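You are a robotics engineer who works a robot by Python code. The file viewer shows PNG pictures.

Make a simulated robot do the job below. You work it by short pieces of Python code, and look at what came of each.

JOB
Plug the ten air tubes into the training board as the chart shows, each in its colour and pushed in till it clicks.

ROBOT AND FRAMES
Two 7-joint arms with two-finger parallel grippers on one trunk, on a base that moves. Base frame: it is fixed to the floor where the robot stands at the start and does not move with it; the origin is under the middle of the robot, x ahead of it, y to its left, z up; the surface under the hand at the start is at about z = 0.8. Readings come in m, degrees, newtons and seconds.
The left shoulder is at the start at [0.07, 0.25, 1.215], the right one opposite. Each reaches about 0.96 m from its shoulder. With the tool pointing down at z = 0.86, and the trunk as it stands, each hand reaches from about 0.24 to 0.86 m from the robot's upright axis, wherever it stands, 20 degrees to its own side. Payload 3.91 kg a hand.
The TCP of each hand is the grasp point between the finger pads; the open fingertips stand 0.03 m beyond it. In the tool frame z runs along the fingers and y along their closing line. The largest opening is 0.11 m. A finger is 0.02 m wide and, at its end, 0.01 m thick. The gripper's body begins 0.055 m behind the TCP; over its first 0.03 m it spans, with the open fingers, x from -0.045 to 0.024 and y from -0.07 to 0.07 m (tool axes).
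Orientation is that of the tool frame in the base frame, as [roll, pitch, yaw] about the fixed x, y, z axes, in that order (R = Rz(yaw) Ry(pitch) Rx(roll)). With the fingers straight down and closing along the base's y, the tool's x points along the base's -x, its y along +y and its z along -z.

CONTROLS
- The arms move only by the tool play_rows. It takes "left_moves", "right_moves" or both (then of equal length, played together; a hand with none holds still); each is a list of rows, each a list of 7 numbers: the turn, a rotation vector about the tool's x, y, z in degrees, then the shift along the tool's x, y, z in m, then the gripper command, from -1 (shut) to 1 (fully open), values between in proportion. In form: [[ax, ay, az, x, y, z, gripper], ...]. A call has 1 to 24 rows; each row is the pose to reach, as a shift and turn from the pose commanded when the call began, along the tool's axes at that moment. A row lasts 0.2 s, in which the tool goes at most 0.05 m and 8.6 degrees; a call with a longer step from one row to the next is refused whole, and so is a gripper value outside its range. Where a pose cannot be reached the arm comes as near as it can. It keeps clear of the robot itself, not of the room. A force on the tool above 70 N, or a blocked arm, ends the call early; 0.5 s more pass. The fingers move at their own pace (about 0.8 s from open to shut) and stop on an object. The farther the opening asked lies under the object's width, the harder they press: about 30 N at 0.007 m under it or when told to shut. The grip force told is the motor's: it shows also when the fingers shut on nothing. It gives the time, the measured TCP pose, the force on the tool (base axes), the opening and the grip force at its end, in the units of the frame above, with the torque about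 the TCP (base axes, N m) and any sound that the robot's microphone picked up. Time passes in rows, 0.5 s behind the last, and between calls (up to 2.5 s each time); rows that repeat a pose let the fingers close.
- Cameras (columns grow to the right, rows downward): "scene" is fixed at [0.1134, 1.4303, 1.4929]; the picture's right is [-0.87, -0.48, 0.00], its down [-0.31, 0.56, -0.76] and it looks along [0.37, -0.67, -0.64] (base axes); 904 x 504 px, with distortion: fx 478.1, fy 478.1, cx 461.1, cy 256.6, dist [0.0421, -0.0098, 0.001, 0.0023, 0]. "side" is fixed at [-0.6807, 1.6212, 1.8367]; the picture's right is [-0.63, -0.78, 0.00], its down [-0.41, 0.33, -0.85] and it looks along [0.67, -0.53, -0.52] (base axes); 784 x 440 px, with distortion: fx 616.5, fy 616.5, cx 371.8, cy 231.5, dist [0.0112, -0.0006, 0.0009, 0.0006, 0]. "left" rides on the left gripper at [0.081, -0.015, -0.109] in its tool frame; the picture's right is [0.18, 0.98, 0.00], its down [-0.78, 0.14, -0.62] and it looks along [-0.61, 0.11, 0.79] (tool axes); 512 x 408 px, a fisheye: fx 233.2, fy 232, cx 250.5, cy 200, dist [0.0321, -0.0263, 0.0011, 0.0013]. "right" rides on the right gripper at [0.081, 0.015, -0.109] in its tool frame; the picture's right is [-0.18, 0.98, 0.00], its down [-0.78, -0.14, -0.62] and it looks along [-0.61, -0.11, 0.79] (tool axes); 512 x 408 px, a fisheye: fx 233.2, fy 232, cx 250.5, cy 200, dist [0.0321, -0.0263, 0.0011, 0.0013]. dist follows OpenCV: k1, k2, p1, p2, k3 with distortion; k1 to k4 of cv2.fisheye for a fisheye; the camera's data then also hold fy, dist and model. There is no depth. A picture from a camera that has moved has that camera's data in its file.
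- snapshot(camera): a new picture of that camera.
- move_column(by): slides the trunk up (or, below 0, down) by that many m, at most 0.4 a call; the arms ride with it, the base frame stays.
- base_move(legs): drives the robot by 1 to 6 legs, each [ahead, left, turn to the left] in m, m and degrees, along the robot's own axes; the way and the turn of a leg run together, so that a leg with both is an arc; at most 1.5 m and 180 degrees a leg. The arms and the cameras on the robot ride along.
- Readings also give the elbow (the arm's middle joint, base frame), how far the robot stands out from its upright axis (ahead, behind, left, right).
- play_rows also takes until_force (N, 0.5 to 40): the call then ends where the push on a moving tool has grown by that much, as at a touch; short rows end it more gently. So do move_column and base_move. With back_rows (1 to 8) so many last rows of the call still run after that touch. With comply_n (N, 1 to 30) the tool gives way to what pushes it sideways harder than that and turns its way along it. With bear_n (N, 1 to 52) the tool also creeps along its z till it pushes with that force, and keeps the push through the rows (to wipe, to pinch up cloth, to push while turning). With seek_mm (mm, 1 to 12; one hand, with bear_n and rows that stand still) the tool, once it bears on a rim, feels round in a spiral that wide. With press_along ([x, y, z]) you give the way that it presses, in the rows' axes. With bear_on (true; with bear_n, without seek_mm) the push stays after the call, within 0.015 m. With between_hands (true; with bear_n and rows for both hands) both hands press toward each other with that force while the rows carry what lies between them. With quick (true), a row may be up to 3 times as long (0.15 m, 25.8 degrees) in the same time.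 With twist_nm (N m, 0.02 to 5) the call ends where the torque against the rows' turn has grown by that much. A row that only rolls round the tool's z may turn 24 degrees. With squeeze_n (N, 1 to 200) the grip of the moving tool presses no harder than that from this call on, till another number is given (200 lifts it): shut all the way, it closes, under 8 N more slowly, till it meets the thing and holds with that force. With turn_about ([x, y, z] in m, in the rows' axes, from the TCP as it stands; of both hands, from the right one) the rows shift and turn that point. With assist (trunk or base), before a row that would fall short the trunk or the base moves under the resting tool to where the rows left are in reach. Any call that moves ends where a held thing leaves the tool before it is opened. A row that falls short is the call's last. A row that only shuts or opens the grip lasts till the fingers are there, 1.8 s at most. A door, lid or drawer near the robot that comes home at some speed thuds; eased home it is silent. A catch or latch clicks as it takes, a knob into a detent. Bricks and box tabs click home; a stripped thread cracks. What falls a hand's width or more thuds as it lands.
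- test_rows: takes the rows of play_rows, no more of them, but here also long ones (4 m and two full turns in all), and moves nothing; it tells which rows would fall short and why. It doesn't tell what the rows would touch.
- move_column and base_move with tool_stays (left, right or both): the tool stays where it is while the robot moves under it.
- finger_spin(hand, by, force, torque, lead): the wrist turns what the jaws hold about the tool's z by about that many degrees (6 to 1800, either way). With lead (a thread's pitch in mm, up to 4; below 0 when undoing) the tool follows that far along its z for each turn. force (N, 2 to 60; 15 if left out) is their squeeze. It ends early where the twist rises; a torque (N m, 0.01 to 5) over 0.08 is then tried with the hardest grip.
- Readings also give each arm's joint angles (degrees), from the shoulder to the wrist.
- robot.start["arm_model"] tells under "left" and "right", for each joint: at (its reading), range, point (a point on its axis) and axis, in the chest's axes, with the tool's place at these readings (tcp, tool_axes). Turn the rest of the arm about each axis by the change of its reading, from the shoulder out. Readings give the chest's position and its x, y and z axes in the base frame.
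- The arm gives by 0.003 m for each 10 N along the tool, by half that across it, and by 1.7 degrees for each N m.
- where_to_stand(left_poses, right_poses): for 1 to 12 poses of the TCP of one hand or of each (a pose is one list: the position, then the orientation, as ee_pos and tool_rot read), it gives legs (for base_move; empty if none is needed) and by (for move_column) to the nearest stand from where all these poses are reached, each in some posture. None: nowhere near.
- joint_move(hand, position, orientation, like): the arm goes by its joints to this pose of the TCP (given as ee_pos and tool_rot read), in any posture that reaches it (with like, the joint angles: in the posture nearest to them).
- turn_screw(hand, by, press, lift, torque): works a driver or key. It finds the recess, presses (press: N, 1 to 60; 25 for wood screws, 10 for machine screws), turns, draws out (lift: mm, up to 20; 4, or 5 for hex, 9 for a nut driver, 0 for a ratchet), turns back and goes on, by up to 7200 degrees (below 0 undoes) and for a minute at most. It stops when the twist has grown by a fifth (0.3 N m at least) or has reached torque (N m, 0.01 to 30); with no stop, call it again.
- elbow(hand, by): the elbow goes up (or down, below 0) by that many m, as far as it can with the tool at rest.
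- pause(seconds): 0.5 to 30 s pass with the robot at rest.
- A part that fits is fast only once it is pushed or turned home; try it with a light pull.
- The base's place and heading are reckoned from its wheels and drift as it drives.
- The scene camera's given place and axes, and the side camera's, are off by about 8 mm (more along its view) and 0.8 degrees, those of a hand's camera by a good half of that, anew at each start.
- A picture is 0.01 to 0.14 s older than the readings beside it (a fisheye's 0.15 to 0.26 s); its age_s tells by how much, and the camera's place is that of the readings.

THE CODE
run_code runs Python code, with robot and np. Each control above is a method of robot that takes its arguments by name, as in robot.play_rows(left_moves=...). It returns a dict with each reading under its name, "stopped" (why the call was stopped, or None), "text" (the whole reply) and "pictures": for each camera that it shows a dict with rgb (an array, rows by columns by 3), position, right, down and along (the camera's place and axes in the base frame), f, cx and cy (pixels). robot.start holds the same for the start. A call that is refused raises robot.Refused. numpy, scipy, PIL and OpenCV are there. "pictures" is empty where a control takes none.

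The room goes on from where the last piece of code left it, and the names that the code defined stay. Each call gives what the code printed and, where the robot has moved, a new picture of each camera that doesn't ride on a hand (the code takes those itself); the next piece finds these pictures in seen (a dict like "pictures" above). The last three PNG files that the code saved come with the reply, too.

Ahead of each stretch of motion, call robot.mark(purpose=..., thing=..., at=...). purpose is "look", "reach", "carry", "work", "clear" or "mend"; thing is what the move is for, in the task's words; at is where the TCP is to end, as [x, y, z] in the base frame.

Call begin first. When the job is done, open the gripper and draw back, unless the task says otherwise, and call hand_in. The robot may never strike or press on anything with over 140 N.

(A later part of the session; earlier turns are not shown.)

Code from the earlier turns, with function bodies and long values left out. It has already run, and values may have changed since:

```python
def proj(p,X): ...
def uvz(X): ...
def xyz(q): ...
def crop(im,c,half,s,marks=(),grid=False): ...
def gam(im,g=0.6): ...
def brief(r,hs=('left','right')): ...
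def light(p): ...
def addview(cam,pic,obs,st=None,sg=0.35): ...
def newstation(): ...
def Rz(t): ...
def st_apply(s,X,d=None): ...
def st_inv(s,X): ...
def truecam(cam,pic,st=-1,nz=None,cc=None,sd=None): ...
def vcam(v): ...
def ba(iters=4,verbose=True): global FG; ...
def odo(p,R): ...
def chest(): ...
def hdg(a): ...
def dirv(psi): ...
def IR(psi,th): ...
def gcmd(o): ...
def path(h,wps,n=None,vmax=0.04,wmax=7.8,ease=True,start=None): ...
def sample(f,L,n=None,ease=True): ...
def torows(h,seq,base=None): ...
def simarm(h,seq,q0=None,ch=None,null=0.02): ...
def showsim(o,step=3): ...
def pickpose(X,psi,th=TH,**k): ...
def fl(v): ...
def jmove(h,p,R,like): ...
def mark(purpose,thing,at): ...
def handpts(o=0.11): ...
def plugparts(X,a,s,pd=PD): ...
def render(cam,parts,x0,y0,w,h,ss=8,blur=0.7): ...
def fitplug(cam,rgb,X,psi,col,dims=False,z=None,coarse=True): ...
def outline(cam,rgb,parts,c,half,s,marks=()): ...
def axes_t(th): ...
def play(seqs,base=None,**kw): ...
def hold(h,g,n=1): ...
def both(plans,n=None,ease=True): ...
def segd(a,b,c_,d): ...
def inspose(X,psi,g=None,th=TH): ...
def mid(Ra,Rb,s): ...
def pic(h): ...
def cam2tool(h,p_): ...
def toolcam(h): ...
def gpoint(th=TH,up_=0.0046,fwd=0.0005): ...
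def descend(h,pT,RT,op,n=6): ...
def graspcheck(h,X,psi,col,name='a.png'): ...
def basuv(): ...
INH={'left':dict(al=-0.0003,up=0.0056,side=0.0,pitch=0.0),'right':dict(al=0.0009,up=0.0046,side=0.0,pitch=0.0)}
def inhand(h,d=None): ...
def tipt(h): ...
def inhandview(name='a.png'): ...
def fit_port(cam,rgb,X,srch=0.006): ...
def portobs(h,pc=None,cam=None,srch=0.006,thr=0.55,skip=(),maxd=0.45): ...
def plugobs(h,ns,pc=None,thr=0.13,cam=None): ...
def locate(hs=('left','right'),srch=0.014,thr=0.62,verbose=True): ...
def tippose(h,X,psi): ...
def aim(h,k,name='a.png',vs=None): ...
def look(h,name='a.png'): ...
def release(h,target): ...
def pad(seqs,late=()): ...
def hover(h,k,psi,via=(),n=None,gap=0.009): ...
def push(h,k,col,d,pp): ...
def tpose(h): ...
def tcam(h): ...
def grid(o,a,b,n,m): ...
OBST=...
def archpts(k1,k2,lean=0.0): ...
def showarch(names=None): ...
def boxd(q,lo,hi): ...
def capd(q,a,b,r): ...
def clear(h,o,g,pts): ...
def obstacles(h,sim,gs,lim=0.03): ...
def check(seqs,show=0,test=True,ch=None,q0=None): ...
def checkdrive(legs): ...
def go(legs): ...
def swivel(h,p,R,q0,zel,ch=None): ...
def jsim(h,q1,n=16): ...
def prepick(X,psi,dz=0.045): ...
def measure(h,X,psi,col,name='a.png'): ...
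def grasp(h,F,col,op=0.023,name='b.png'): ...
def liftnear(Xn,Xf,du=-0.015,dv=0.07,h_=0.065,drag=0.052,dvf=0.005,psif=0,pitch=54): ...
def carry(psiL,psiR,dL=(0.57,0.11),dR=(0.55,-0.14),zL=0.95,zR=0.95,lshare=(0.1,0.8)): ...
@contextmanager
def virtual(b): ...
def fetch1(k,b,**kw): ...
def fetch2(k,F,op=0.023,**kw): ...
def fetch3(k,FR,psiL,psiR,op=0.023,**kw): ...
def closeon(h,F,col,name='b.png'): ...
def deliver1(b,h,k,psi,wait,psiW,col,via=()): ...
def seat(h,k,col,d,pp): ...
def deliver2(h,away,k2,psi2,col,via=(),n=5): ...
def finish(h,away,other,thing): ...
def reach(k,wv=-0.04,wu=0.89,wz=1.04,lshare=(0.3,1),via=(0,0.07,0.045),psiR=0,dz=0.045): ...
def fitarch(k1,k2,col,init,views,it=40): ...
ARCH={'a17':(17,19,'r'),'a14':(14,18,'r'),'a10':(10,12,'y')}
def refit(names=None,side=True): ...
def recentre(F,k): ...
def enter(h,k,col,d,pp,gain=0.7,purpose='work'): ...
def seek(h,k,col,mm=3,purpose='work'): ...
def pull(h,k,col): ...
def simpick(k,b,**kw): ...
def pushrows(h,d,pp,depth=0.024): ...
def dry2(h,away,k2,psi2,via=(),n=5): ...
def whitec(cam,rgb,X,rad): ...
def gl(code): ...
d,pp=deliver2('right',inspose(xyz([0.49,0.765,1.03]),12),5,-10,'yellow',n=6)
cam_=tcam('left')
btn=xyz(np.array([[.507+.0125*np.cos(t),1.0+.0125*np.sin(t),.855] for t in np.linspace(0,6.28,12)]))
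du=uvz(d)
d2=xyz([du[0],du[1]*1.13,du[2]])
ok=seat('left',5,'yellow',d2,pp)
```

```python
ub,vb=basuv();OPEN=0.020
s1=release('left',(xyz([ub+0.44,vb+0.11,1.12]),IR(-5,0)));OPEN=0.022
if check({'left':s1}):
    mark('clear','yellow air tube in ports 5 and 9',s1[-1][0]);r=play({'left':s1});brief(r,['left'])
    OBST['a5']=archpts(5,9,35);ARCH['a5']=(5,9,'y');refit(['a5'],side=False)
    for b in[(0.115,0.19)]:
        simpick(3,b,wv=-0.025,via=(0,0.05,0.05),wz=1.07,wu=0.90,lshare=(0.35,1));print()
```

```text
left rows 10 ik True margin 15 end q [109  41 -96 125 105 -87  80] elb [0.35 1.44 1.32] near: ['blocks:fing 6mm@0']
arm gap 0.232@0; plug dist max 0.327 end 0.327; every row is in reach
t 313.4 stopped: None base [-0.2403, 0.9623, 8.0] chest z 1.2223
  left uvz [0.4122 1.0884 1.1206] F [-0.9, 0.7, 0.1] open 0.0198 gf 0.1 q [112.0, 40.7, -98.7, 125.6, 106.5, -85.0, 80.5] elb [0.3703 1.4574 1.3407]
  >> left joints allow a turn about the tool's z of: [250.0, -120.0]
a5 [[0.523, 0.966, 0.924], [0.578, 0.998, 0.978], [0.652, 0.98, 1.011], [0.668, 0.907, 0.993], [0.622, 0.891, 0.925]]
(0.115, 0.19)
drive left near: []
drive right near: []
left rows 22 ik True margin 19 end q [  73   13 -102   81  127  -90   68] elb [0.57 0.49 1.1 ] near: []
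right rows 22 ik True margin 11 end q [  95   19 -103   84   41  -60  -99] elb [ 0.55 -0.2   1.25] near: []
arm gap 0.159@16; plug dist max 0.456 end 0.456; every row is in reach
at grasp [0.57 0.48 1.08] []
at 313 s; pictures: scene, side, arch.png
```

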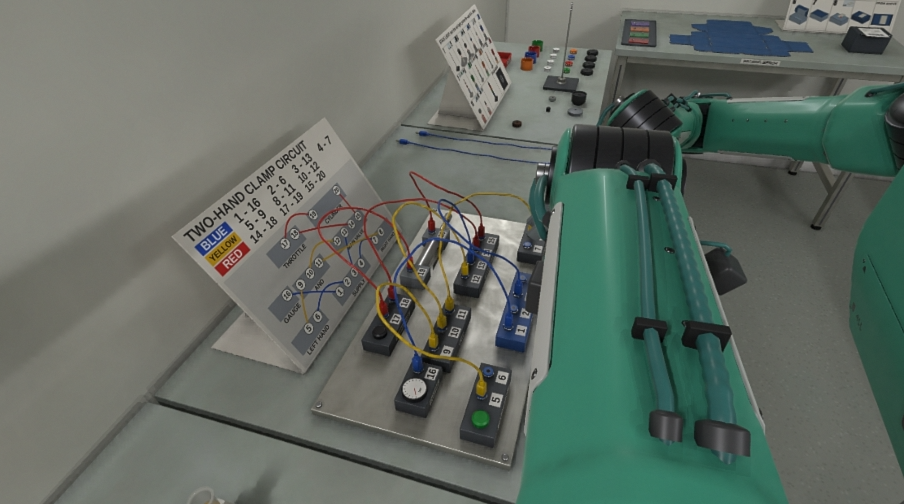

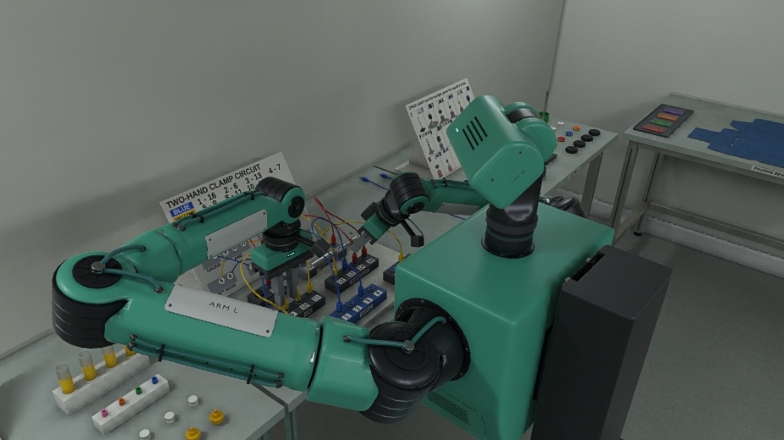

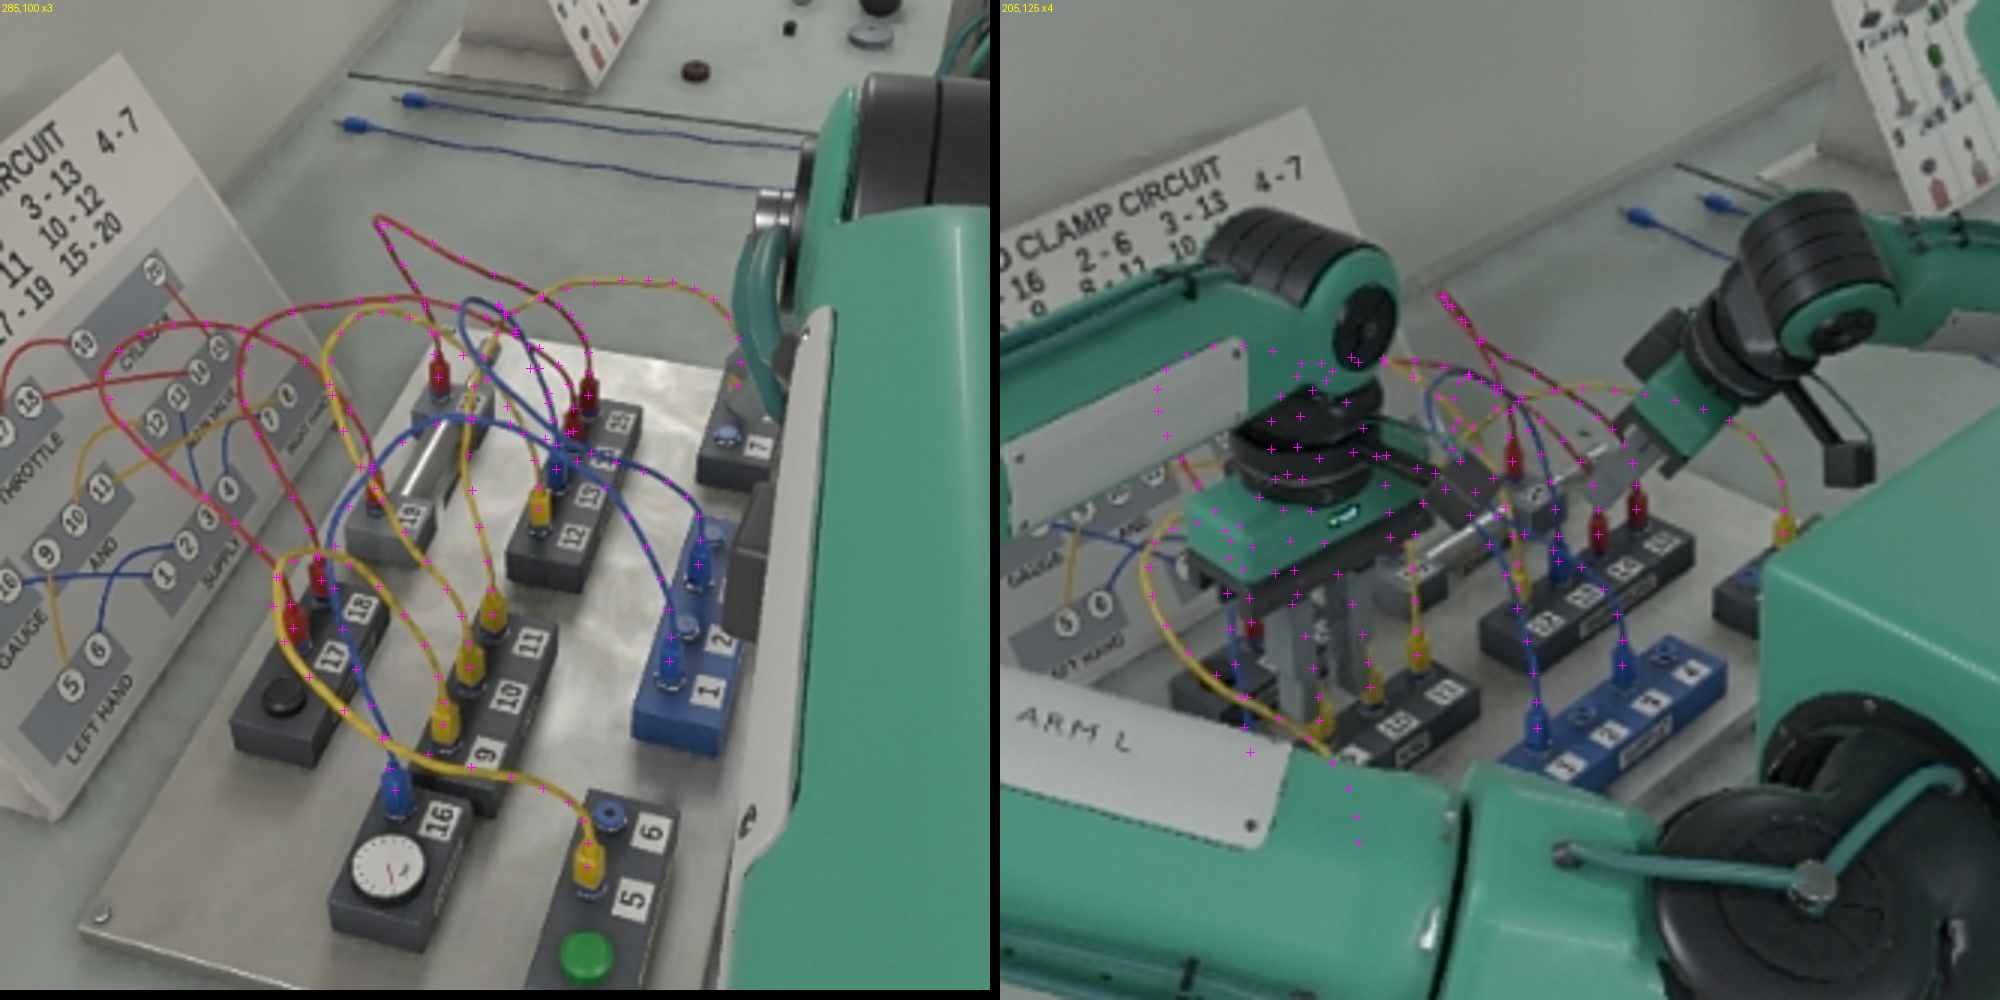

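```python
F=fetch1(3,[(0.115,0.19)],wv=-0.02,wu=0.90,wz=1.07,via=(0,0.05,0.05),lshare=(0.35,1),psiR=0)
if F:
    recentre(F,3);refit(['a5'],side=True)
```

```text
base [0.115 0.181] hdg 7.5 stopped None
left rows 22 ik True margin 19 end q [  73   14 -102   82  127  -90   67] elb [0.57 0.49 1.1 ] near: []
right rows 22 ik True margin 11 end q [  95   17 -103   82   42  -60  -99] elb [ 0.55 -0.19  1.25] near: []
arm gap 0.157@16; plug dist max 0.455 end 0.455; every row is in reach
t 323.5 stopped: None base [0.0561, 0.1973, 7.5] chest z 1.22
  left uvz [0.5081 0.1349 0.8725] F [0.4, -0.2, 0.4] open 0.0403 gf 0.1 q [75.7, 13.8, -105.8, 83.7, 129.7, -87.2, 66.8] elb [0.5692 0.4716 1.1195]
  right uvz [0.8787 0.088  1.071 ] F [-0.6, 0.1, -0.5] open 0.0389 gf 0.0 q [94.5, 18.3, -101.7, 83.9, 40.7, -61.4, -98.6] elb [ 0.5191 -0.214   1.247 ]
  >> left joints allow a turn about the tool's z of: [250.0, -130.0]
  >> right joints allow a turn about the tool's z of: [310.0, -100.0]
plug [0.5102 0.1472 0.8062] moved [ 0.6 -2.4] psi 178.3 rms 0.09
a5 [[0.524, 0.967, 0.924], [0.58, 0.999, 0.979], [0.649, 0.982, 1.019], [0.659, 0.91, 0.998], [0.62, 0.893, 0.925]]
at 323 s; pictures: scene, side, a.png, arch.png
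```

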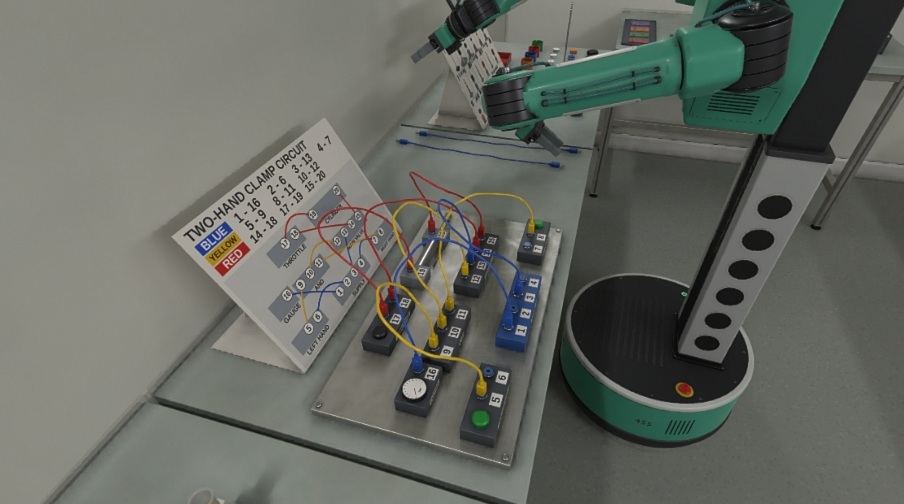

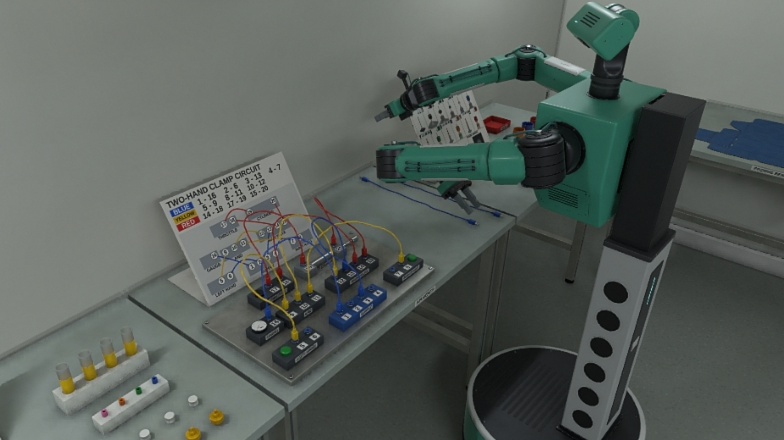

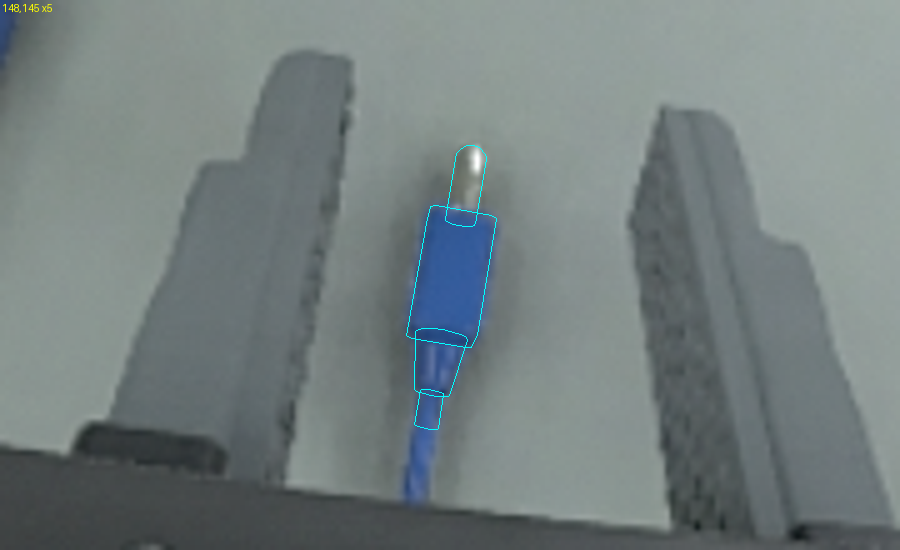

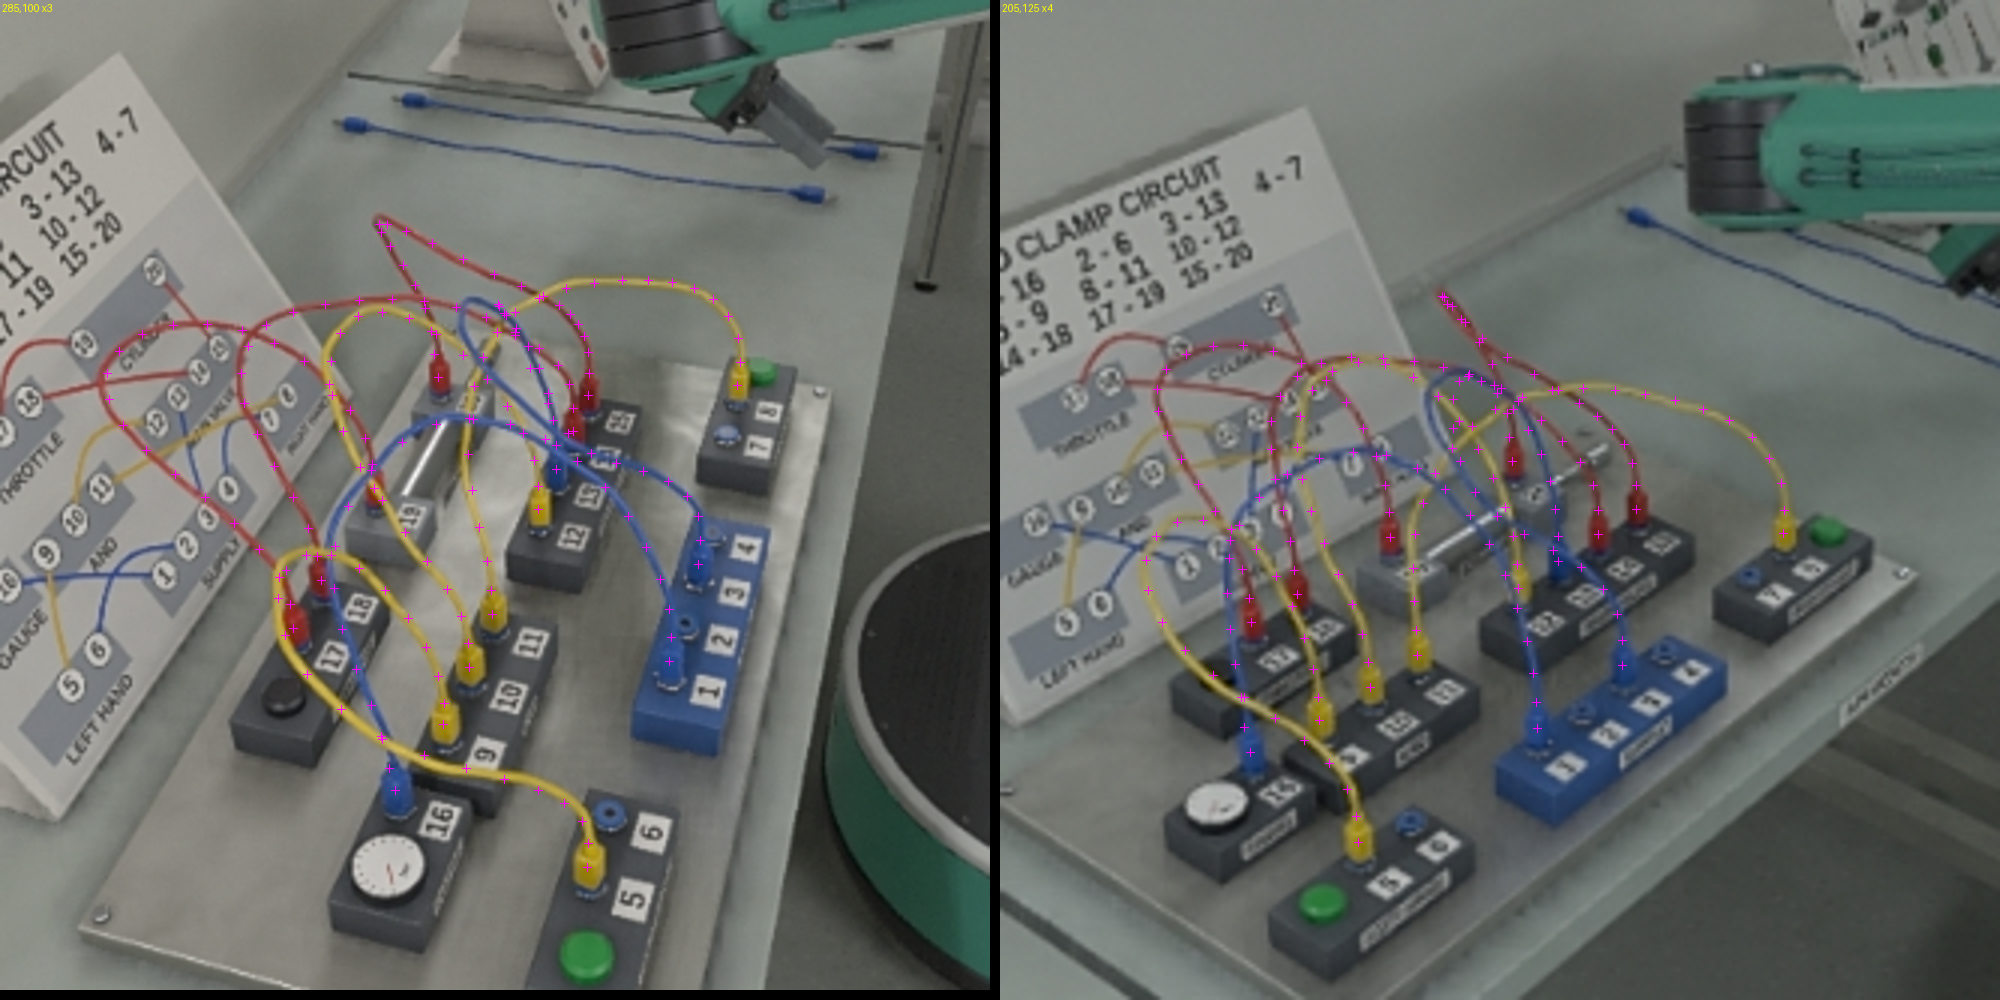

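```python
FR=fetch2(3,F,op=0.023,dv=0.055,du=-0.025,psif=-8,drag=0.063,dvf=0.004)
```

```text
left along -0.3 side 0.5 up 4.5 dpsi -0.7 rms 0.12 pitch 0.31 F [0.0, 0.0, -0.2] stopped None
closed: opening 0.0118 grip 30.3 F [0.0, -0.1, 1.2]
left rows 10 ik True margin 17 end q [  90   21 -114  127   75  -71  103] elb [0.58 0.54 1.22] near: []
right rows 10 ik True margin 31 end q [  76    8 -105   69   23  -61  -85] elb [ 0.55 -0.13  1.12] near: []
arm gap 0.192@5; plug dist max 0.472 end 0.432; every row is in reach
t 328.9 stopped: None base [0.0561, 0.1974, 7.5] chest z 1.2243
  left uvz [0.4632 0.1924 0.8968] F [0.0, 0.1, 0.4] open 0.0118 gf 30.1 q [94.1, 19.2, -118.4, 126.5, 76.4, -66.0, 104.2] elb [0.579  0.5055 1.2443]
  right uvz [0.8742 0.1137 0.8763] F [0.6, -0.1, -0.5] open 0.0437 gf 0.0 q [77.6, 8.5, -107.3, 69.9, 24.5, -60.6, -82.9] elb [ 0.529  -0.1433  1.1356]
  >> left joints allow a turn about the tool's z of: [280.0, -70.0]
  >> right joints allow a turn about the tool's z of: [270.0, -110.0]
plug [0.9112 0.1378 0.8062] moved [-0.4 -0.3] psi -8.7 rms 0.06
at 329 s; pictures: scene, side, b.png, c.png, a.png
```

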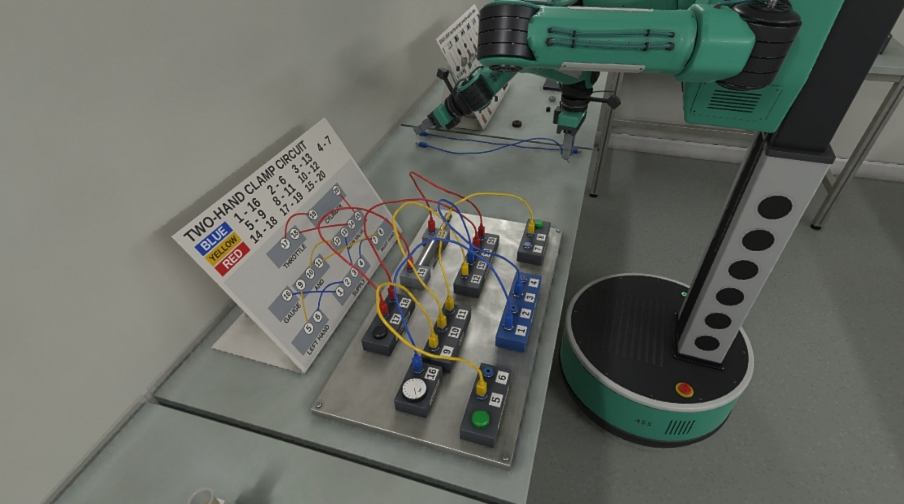

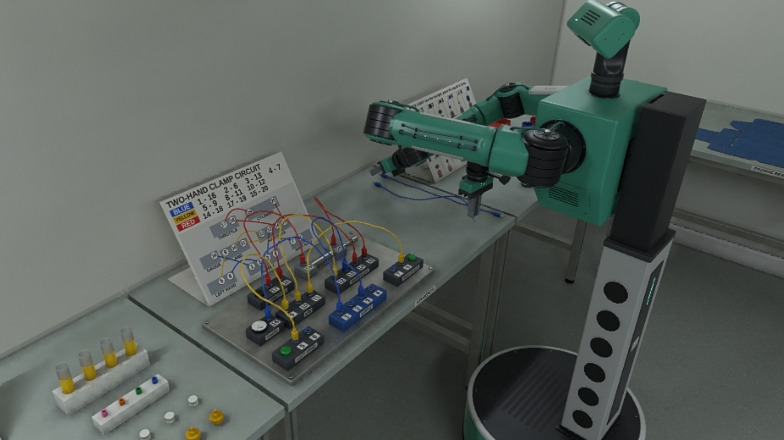

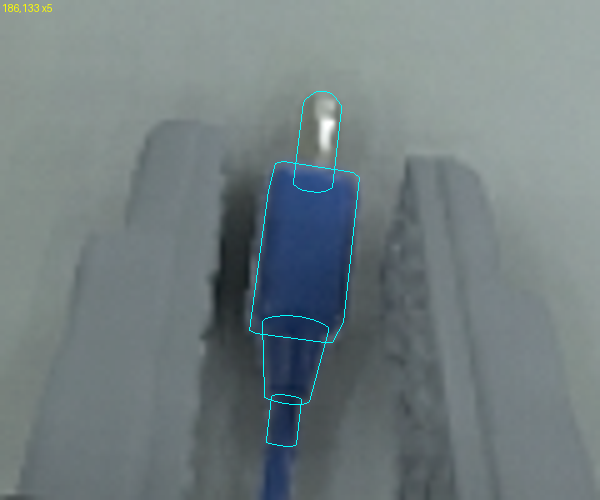

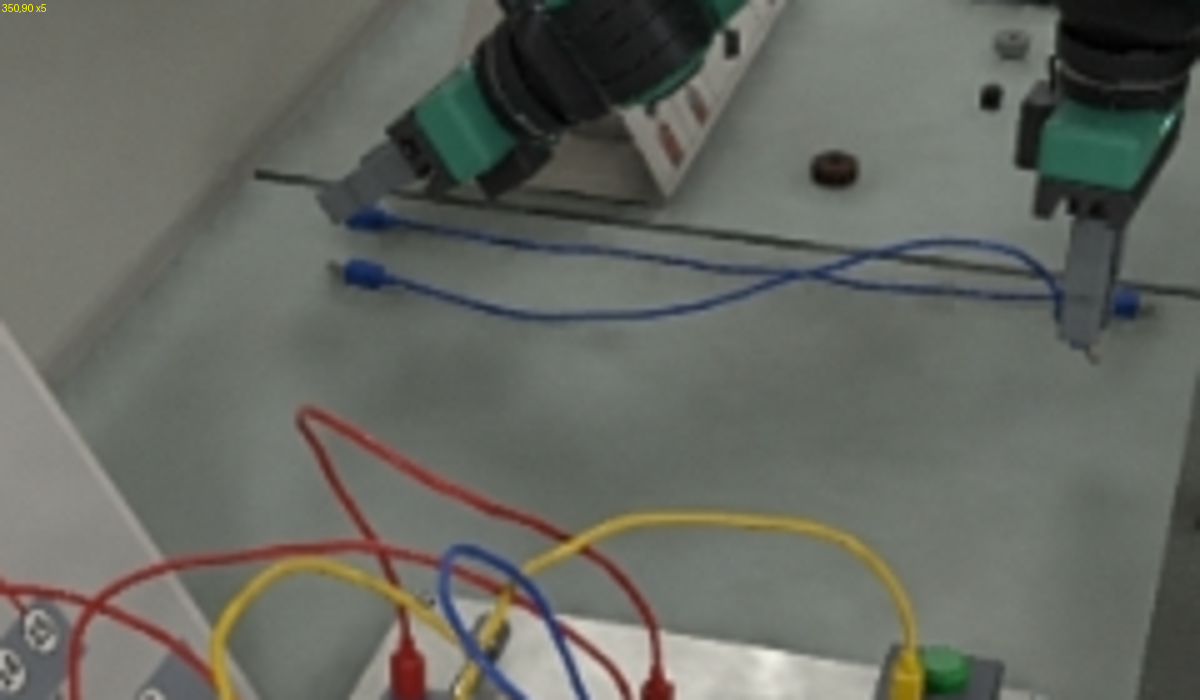

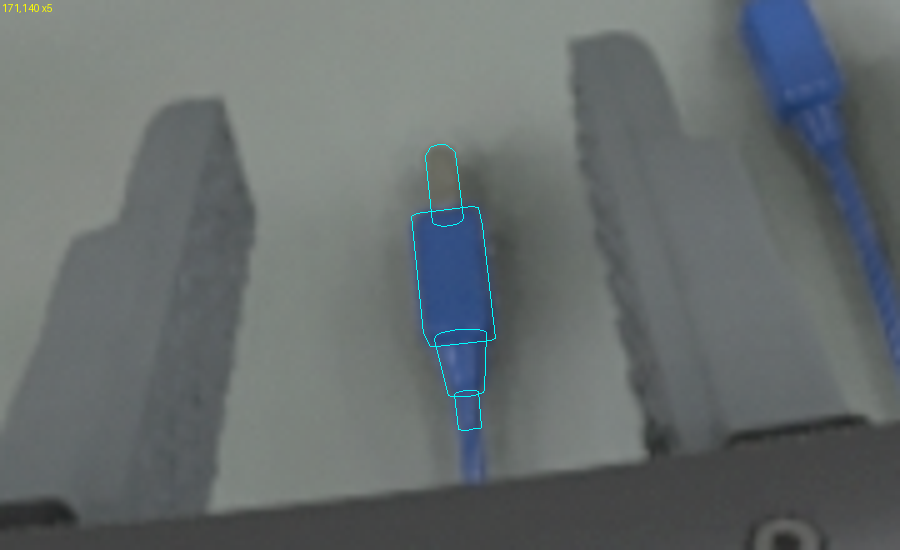

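```python
ok=fetch3(3,FR,-10,10,dL=(0.555,0.11),dR=(0.55,-0.12),zL=1.065,zR=1.055)
if ok:
    b=(-0.06,0.865);checkdrive([b])
    with virtual(b):
        for psi in(3,):
            s1=hover('right',2,psi,via=[],n=5)
            f_,L=path('left',[(*inspose(xyz([0.485,0.99,0.98]),-14),0)])
            check(pad({'right':s1,'left':sample(f_,L,len(s1))}))
```

```text
right along -0.4 side 1.4 up 3.9 dpsi -0.0 rms 0.12 pitch -0.04 F [-0.2, 0.5, 0.4] stopped None
closed: opening 0.012 grip 30.1 F [-0.4, -0.4, -0.3]
left rows 22 ik True margin 13 end q [ 106   45 -106  130   60  -74   86] elb [0.5  0.68 1.3 ] near: []
right rows 22 ik True margin 9 end q [  56   29  -52  127   40 -106   56] elb [ 0.46 -0.27  1.03] near: []
arm gap 0.188@9; plug dist max 0.426 end 0.230; every row is in reach
t 335.7 stopped: None base [0.0561, 0.1974, 7.5] chest z 1.224
  left uvz [0.6316 0.2777 1.0855] F [-0.5, -1.0, -0.7] open 0.0118 gf 29.8 q [117.2, 41.2, -117.2, 131.6, 60.7, -66.7, 91.5] elb [0.489  0.651  1.3583]
  right uvz [0.6198 0.0417 1.0738] F [-0.4, -0.7, 0.6] open 0.012 gf 30.0 q [59.2, 31.4, -55.4, 128.0, 42.9, -103.4, 59.4] elb [ 0.4349 -0.2936  1.0541]
  >> left joints allow a turn about the tool's z of: [280.0, -90.0]
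  >> right joints allow a turn about the tool's z of: [130.0, -280.0]
drive left near: []
drive right near: []
left rows 6 ik True margin 12 end q [ 103   45 -119  132   45  -64   90] elb [0.32 1.37 1.28] near: []
right rows 6 ik True margin 13 end q [ 48  29 -70 117  22 -89  68] elb [0.26 0.42 0.99] near: ['blocks:fing 30mm@5', 'a3:fing 17mm@3', 'a1:fing 22mm@5']
arm gap 0.227@2; plug dist max 0.241 end 0.241; every row is in reach
at 336 s; pictures: scene, side, b.png, a.png
```

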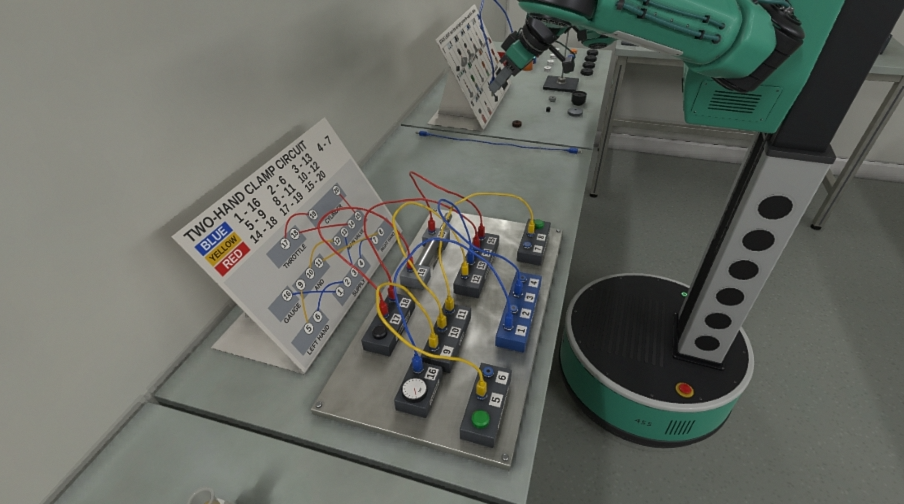

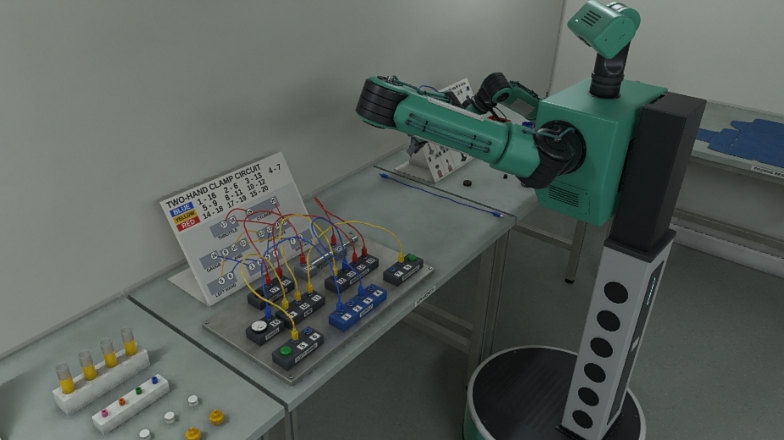

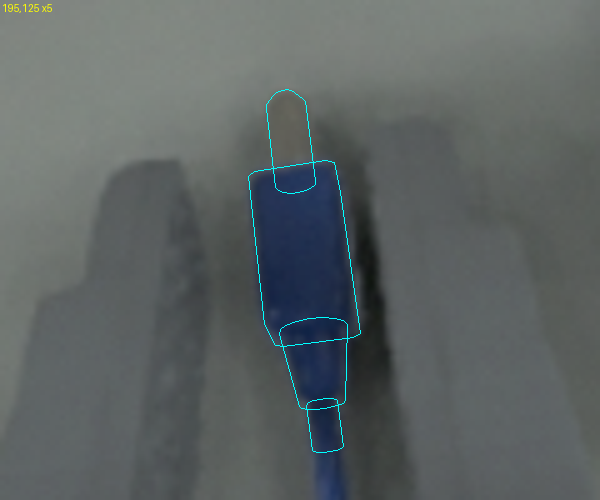

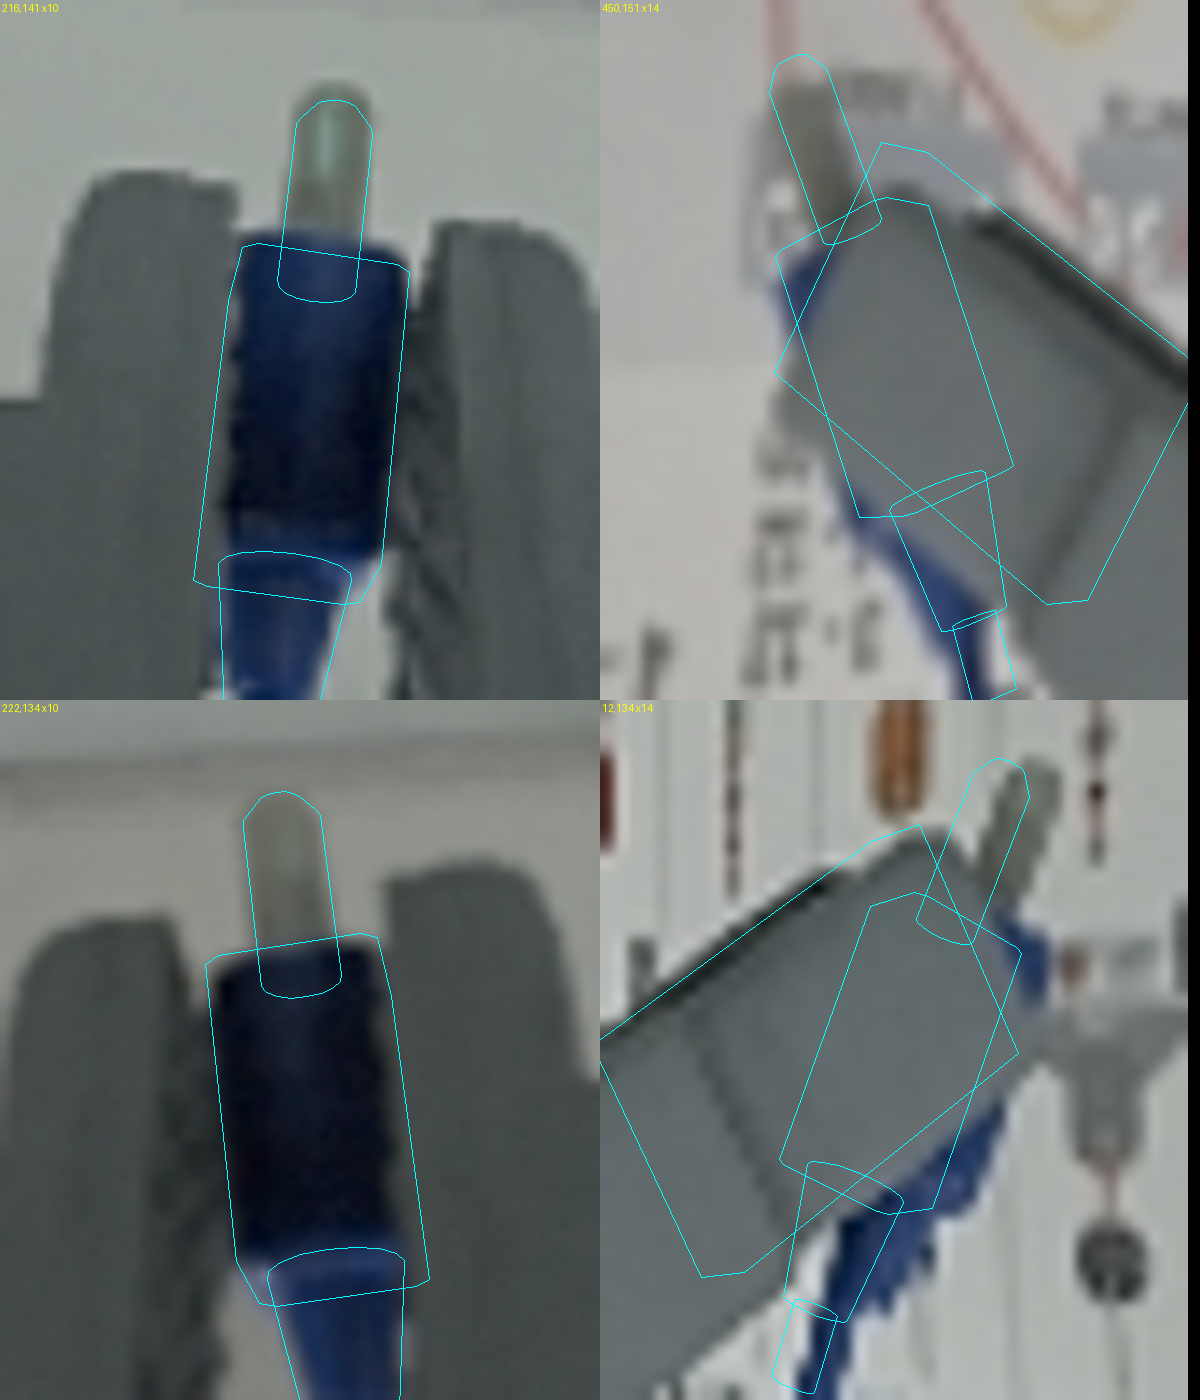

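```python
INH['left']['al']+=0.0008
d,pp=deliver1([(-0.06,0.865)],'right',2,3,[0.485,0.99,0.98],-14,'blue',via=[(*inspose(xyz([0.492,0.768,0.96]),4),0)])
```

```text
base [-0.065  0.868] hdg 7.5 stopped None
left ports ['p2', 'p4', 'p6'] bad [] rms 0.11 nz [-0.6  0.3 -0.3  0.2  0.7  0.4]
right ports ['p2', 'p4', 'p6', 'p7'] bad [] rms 0.12 nz [ 0.7 -0.1 -0.  -0.3 -0.8 -0.4]
station [-0.0005 -0.0185  0.0365] z {'p': 0.852, 'n': 0.8067, 's': 0.8185}
left rows 6 ik True margin 13 end q [ 103   43 -118  130   46  -64   90] elb [0.33 1.37 1.29] near: []
right rows 6 ik True margin 13 end q [ 48  31 -70 117  23 -88  67] elb [0.25 0.42 0.99] near: ['blocks:fing 30mm@5', 'a3:fing 20mm@5', 'a1:fing 22mm@5']
arm gap 0.231@2; plug dist max 0.241 end 0.241; every row is in reach
t 341.6 stopped: None base [-0.2489, 0.8558, 7.5] chest z 1.2231
  left uvz [0.473  0.9937 0.9973] F [0.3, -0.2, 0.6] open 0.0118 gf 29.7 q [107.0, 41.2, -122.4, 131.1, 45.4, -62.5, 94.1] elb [0.3524 1.361  1.3061]
  right uvz [0.4852 0.7677 0.9019] F [-0.3, 0.4, -0.1] open 0.012 gf 29.5 q [45.7, 30.7, -67.3, 117.6, 21.3, -88.9, 65.5] elb [0.2327 0.4312 0.9846]
  >> left joints allow a turn about the tool's z of: [280.0, -170.0]
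  >> right joints allow a turn about the tool's z of: [160.0, -300.0]
right ports ['p2', 'p4', 'p6', 'p7'] bad [] rms 0.11 nz [-0.3 -0.4 -0.2 -0.6  0.8 -0.3]
left ports ['p2', 'p4', 'p6'] bad [] rms 0.13 nz [-0.3  0.6  0.1  0.1  0.1  0.7]
station [ 0.0001 -0.0188  0.0365] z {'p': 0.852, 'n': 0.8067, 's': 0.8184}
port-tip uvz mm [-3.3 -0.7 -7.7] axis [0.13 0.06]
at 342 s; pictures: scene, side, a.png
```

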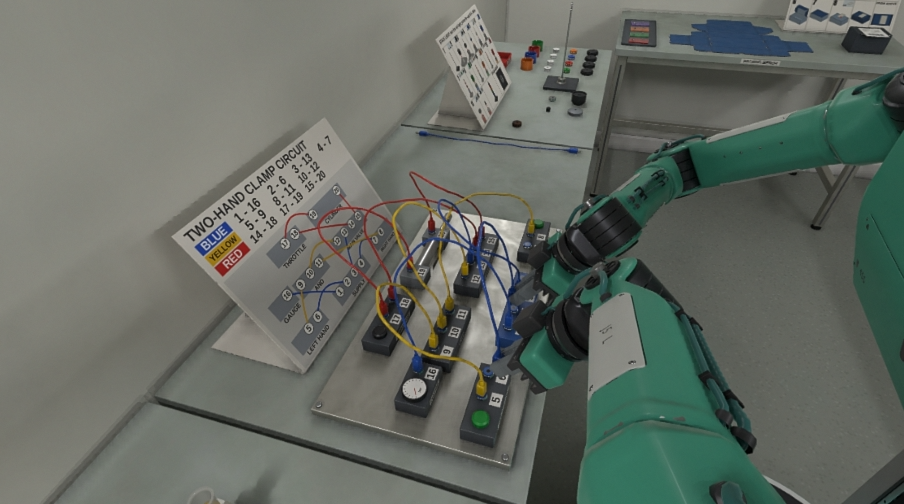

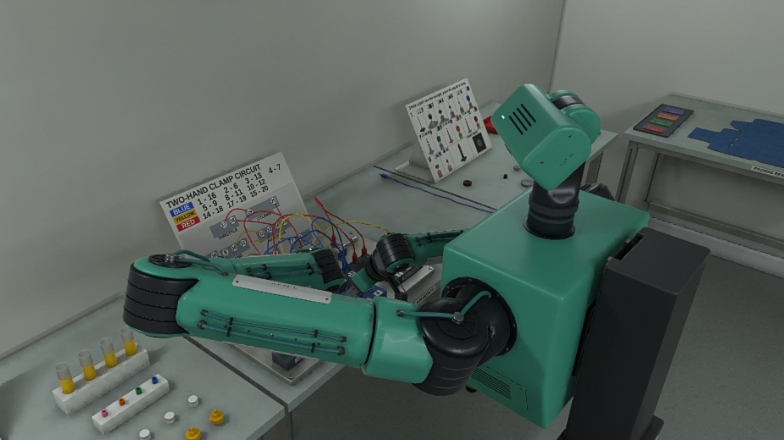

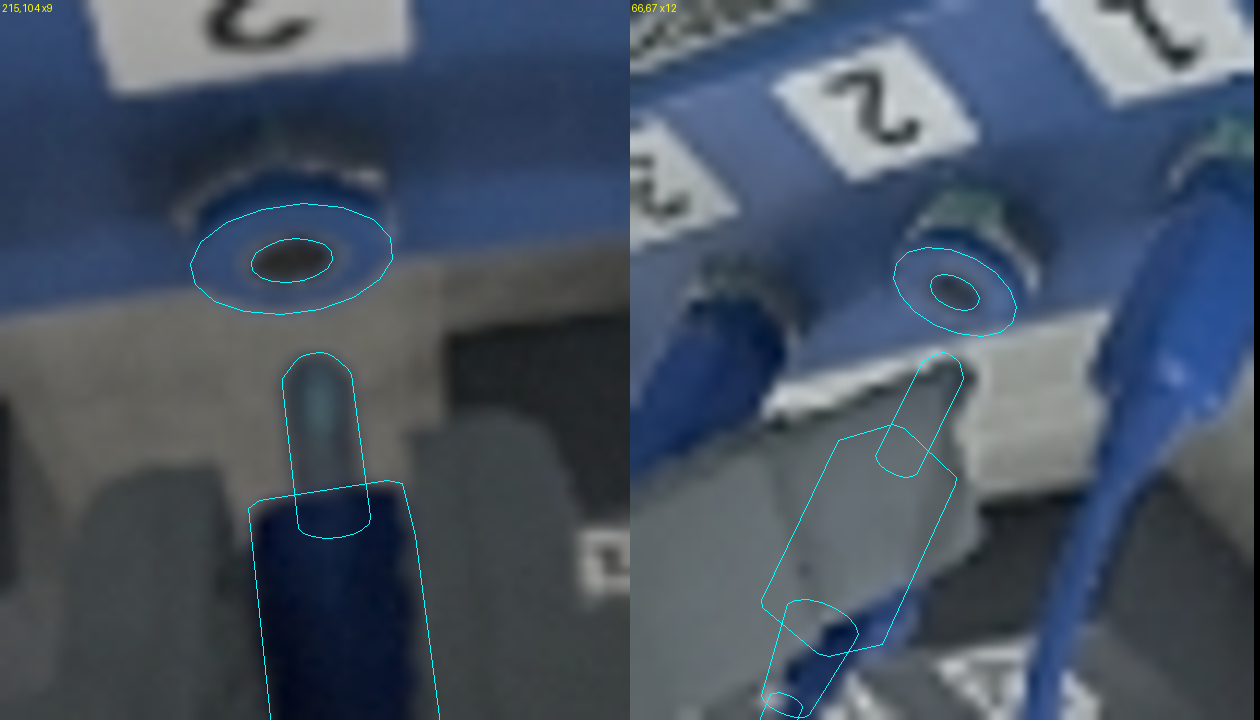

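```python
du=uvz(d);d2=xyz([du[0]*1.15,du[1],du[2]])
ok=seat('right',2,'blue',d2,pp)
if ok:
    for aw,ps in[([0.47,0.69,1.02],14)]:
        dry2('right',inspose(xyz(aw),ps),6,-5,via=[(*inspose(xyz([0.49,0.93,0.95]),-8),0)],n=6);print()
```

```text
t 343.8 stopped: None base [-0.2489, 0.8558, 7.5] chest z 1.2242
  right uvz [0.4794 0.7679 0.8818] F [-3.5, -3.9, 23.8] open 0.012 gf 30.0 q [43.3, 31.0, -68.3, 116.7, 17.9, -86.3, 66.1] elb [0.2183 0.4297 0.9723]
  >> right joints allow a turn about the tool's z of: [160.0, -300.0]
  >> heard: snap
went down 20.1 mm, gap was 7.7
pull: F [-2.3, -1.8, -5.7] went up 1.6 mm []
port 2 holds True
left rows 8 ik True margin 14 end q [  89   26 -116  116   39  -71  104] elb [0.39 1.27 1.21] near: ['a5:fing 23mm@7']
right rows 8 ik True margin 12 end q [ 55  47 -56 132  46 -90  53] elb [0.22 0.33 1.07] near: ['blocks:fing 7mm@0', 'a3:fing 17mm@0', 'a1:fing 20mm@0']
arm gap 0.189@4; plug dist max 0.267 end 0.267; every row is in reach
at 345 s; pictures: scene, side, b.png
```

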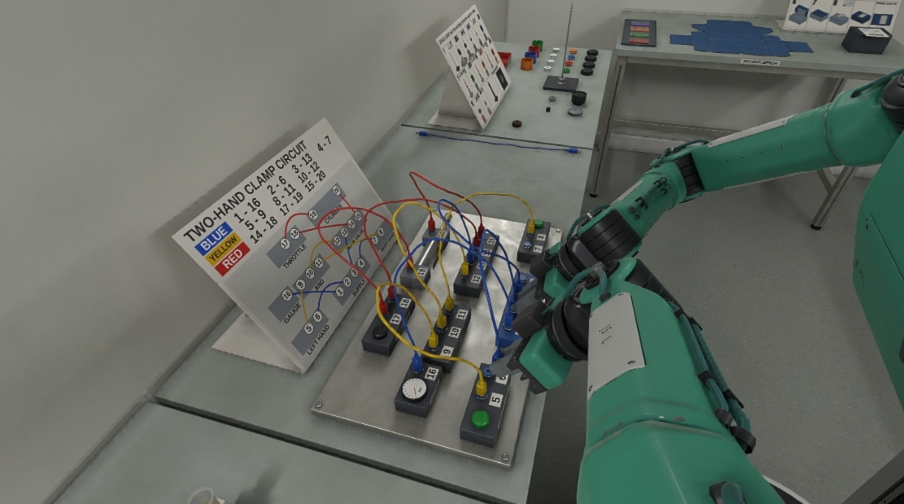

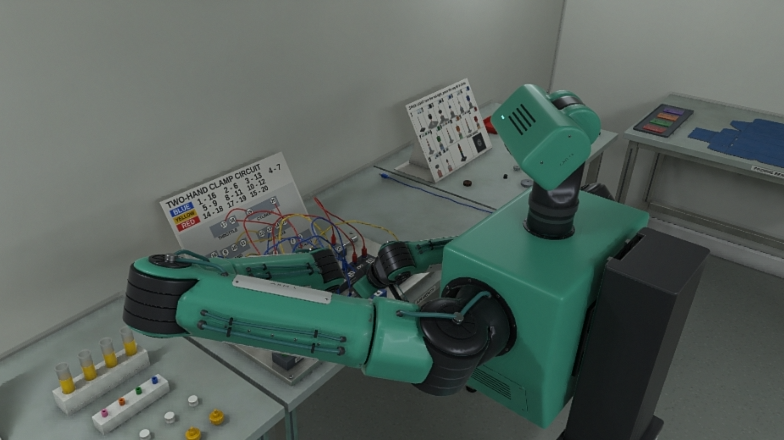

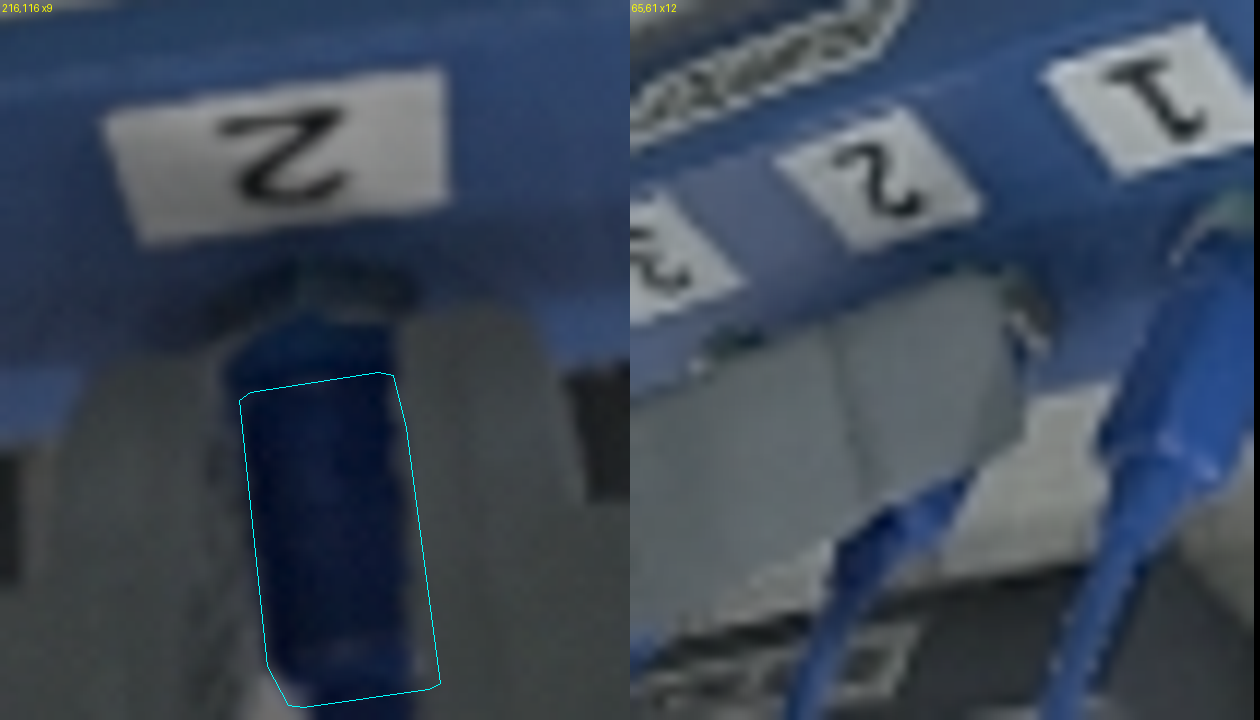

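```python
d,pp=deliver2('right',inspose(xyz([0.47,0.69,1.02]),14),6,-5,'blue',via=[(*inspose(xyz([0.495,0.928,0.95]),-8),0)],n=6)
```

```text
left rows 8 ik True margin 14 end q [  89   26 -116  116   39  -71  104] elb [0.39 1.27 1.21] near: ['a5:fing 23mm@7']
right rows 8 ik True margin 12 end q [ 55  47 -56 132  46 -90  53] elb [0.22 0.33 1.07] near: ['blocks:fing 7mm@0', 'a3:fing 17mm@0', 'a1:fing 20mm@0']
arm gap 0.189@4; plug dist max 0.267 end 0.267; every row is in reach
t 347.1 stopped: None base [-0.2489, 0.8558, 7.5] chest z 1.2227
  left uvz [0.4997 0.9158 0.9061] F [-1.1, -0.8, -0.8] open 0.0118 gf 29.1 q [94.2, 24.1, -121.6, 116.3, 40.4, -68.2, 108.4] elb [0.4116 1.2561 1.2454]
  right uvz [0.4461 0.6856 1.0389] F [0.5, -0.1, 0.4] open 0.0221 gf 0.1 q [53.4, 46.4, -54.3, 133.1, 45.3, -90.9, 53.4] elb [0.2022 0.3437 1.0621]
  >> left joints allow a turn about the tool's z of: [300.0, -150.0]
  >> right joints allow a turn about the tool's z of: [150.0, -270.0]
left ports ['p4', 'p6'] bad [] rms 0.13 nz [-0.1 -0.3  0.5 -0.3  0.3  0.1]
right ports ['p4', 'p6', 'p7'] bad [] rms 0.04 nz [-0.4 -0.1 -0.  -0.1  0.4  0.2]
station [ 0.0003 -0.0186  0.036 ] z {'p': 0.852, 'n': 0.8067, 's': 0.8184}
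port-tip uvz mm [ -1.2   0.6 -10.1] axis [-0.35  0.14]
at 347 s; pictures: scene, side, a.png
```

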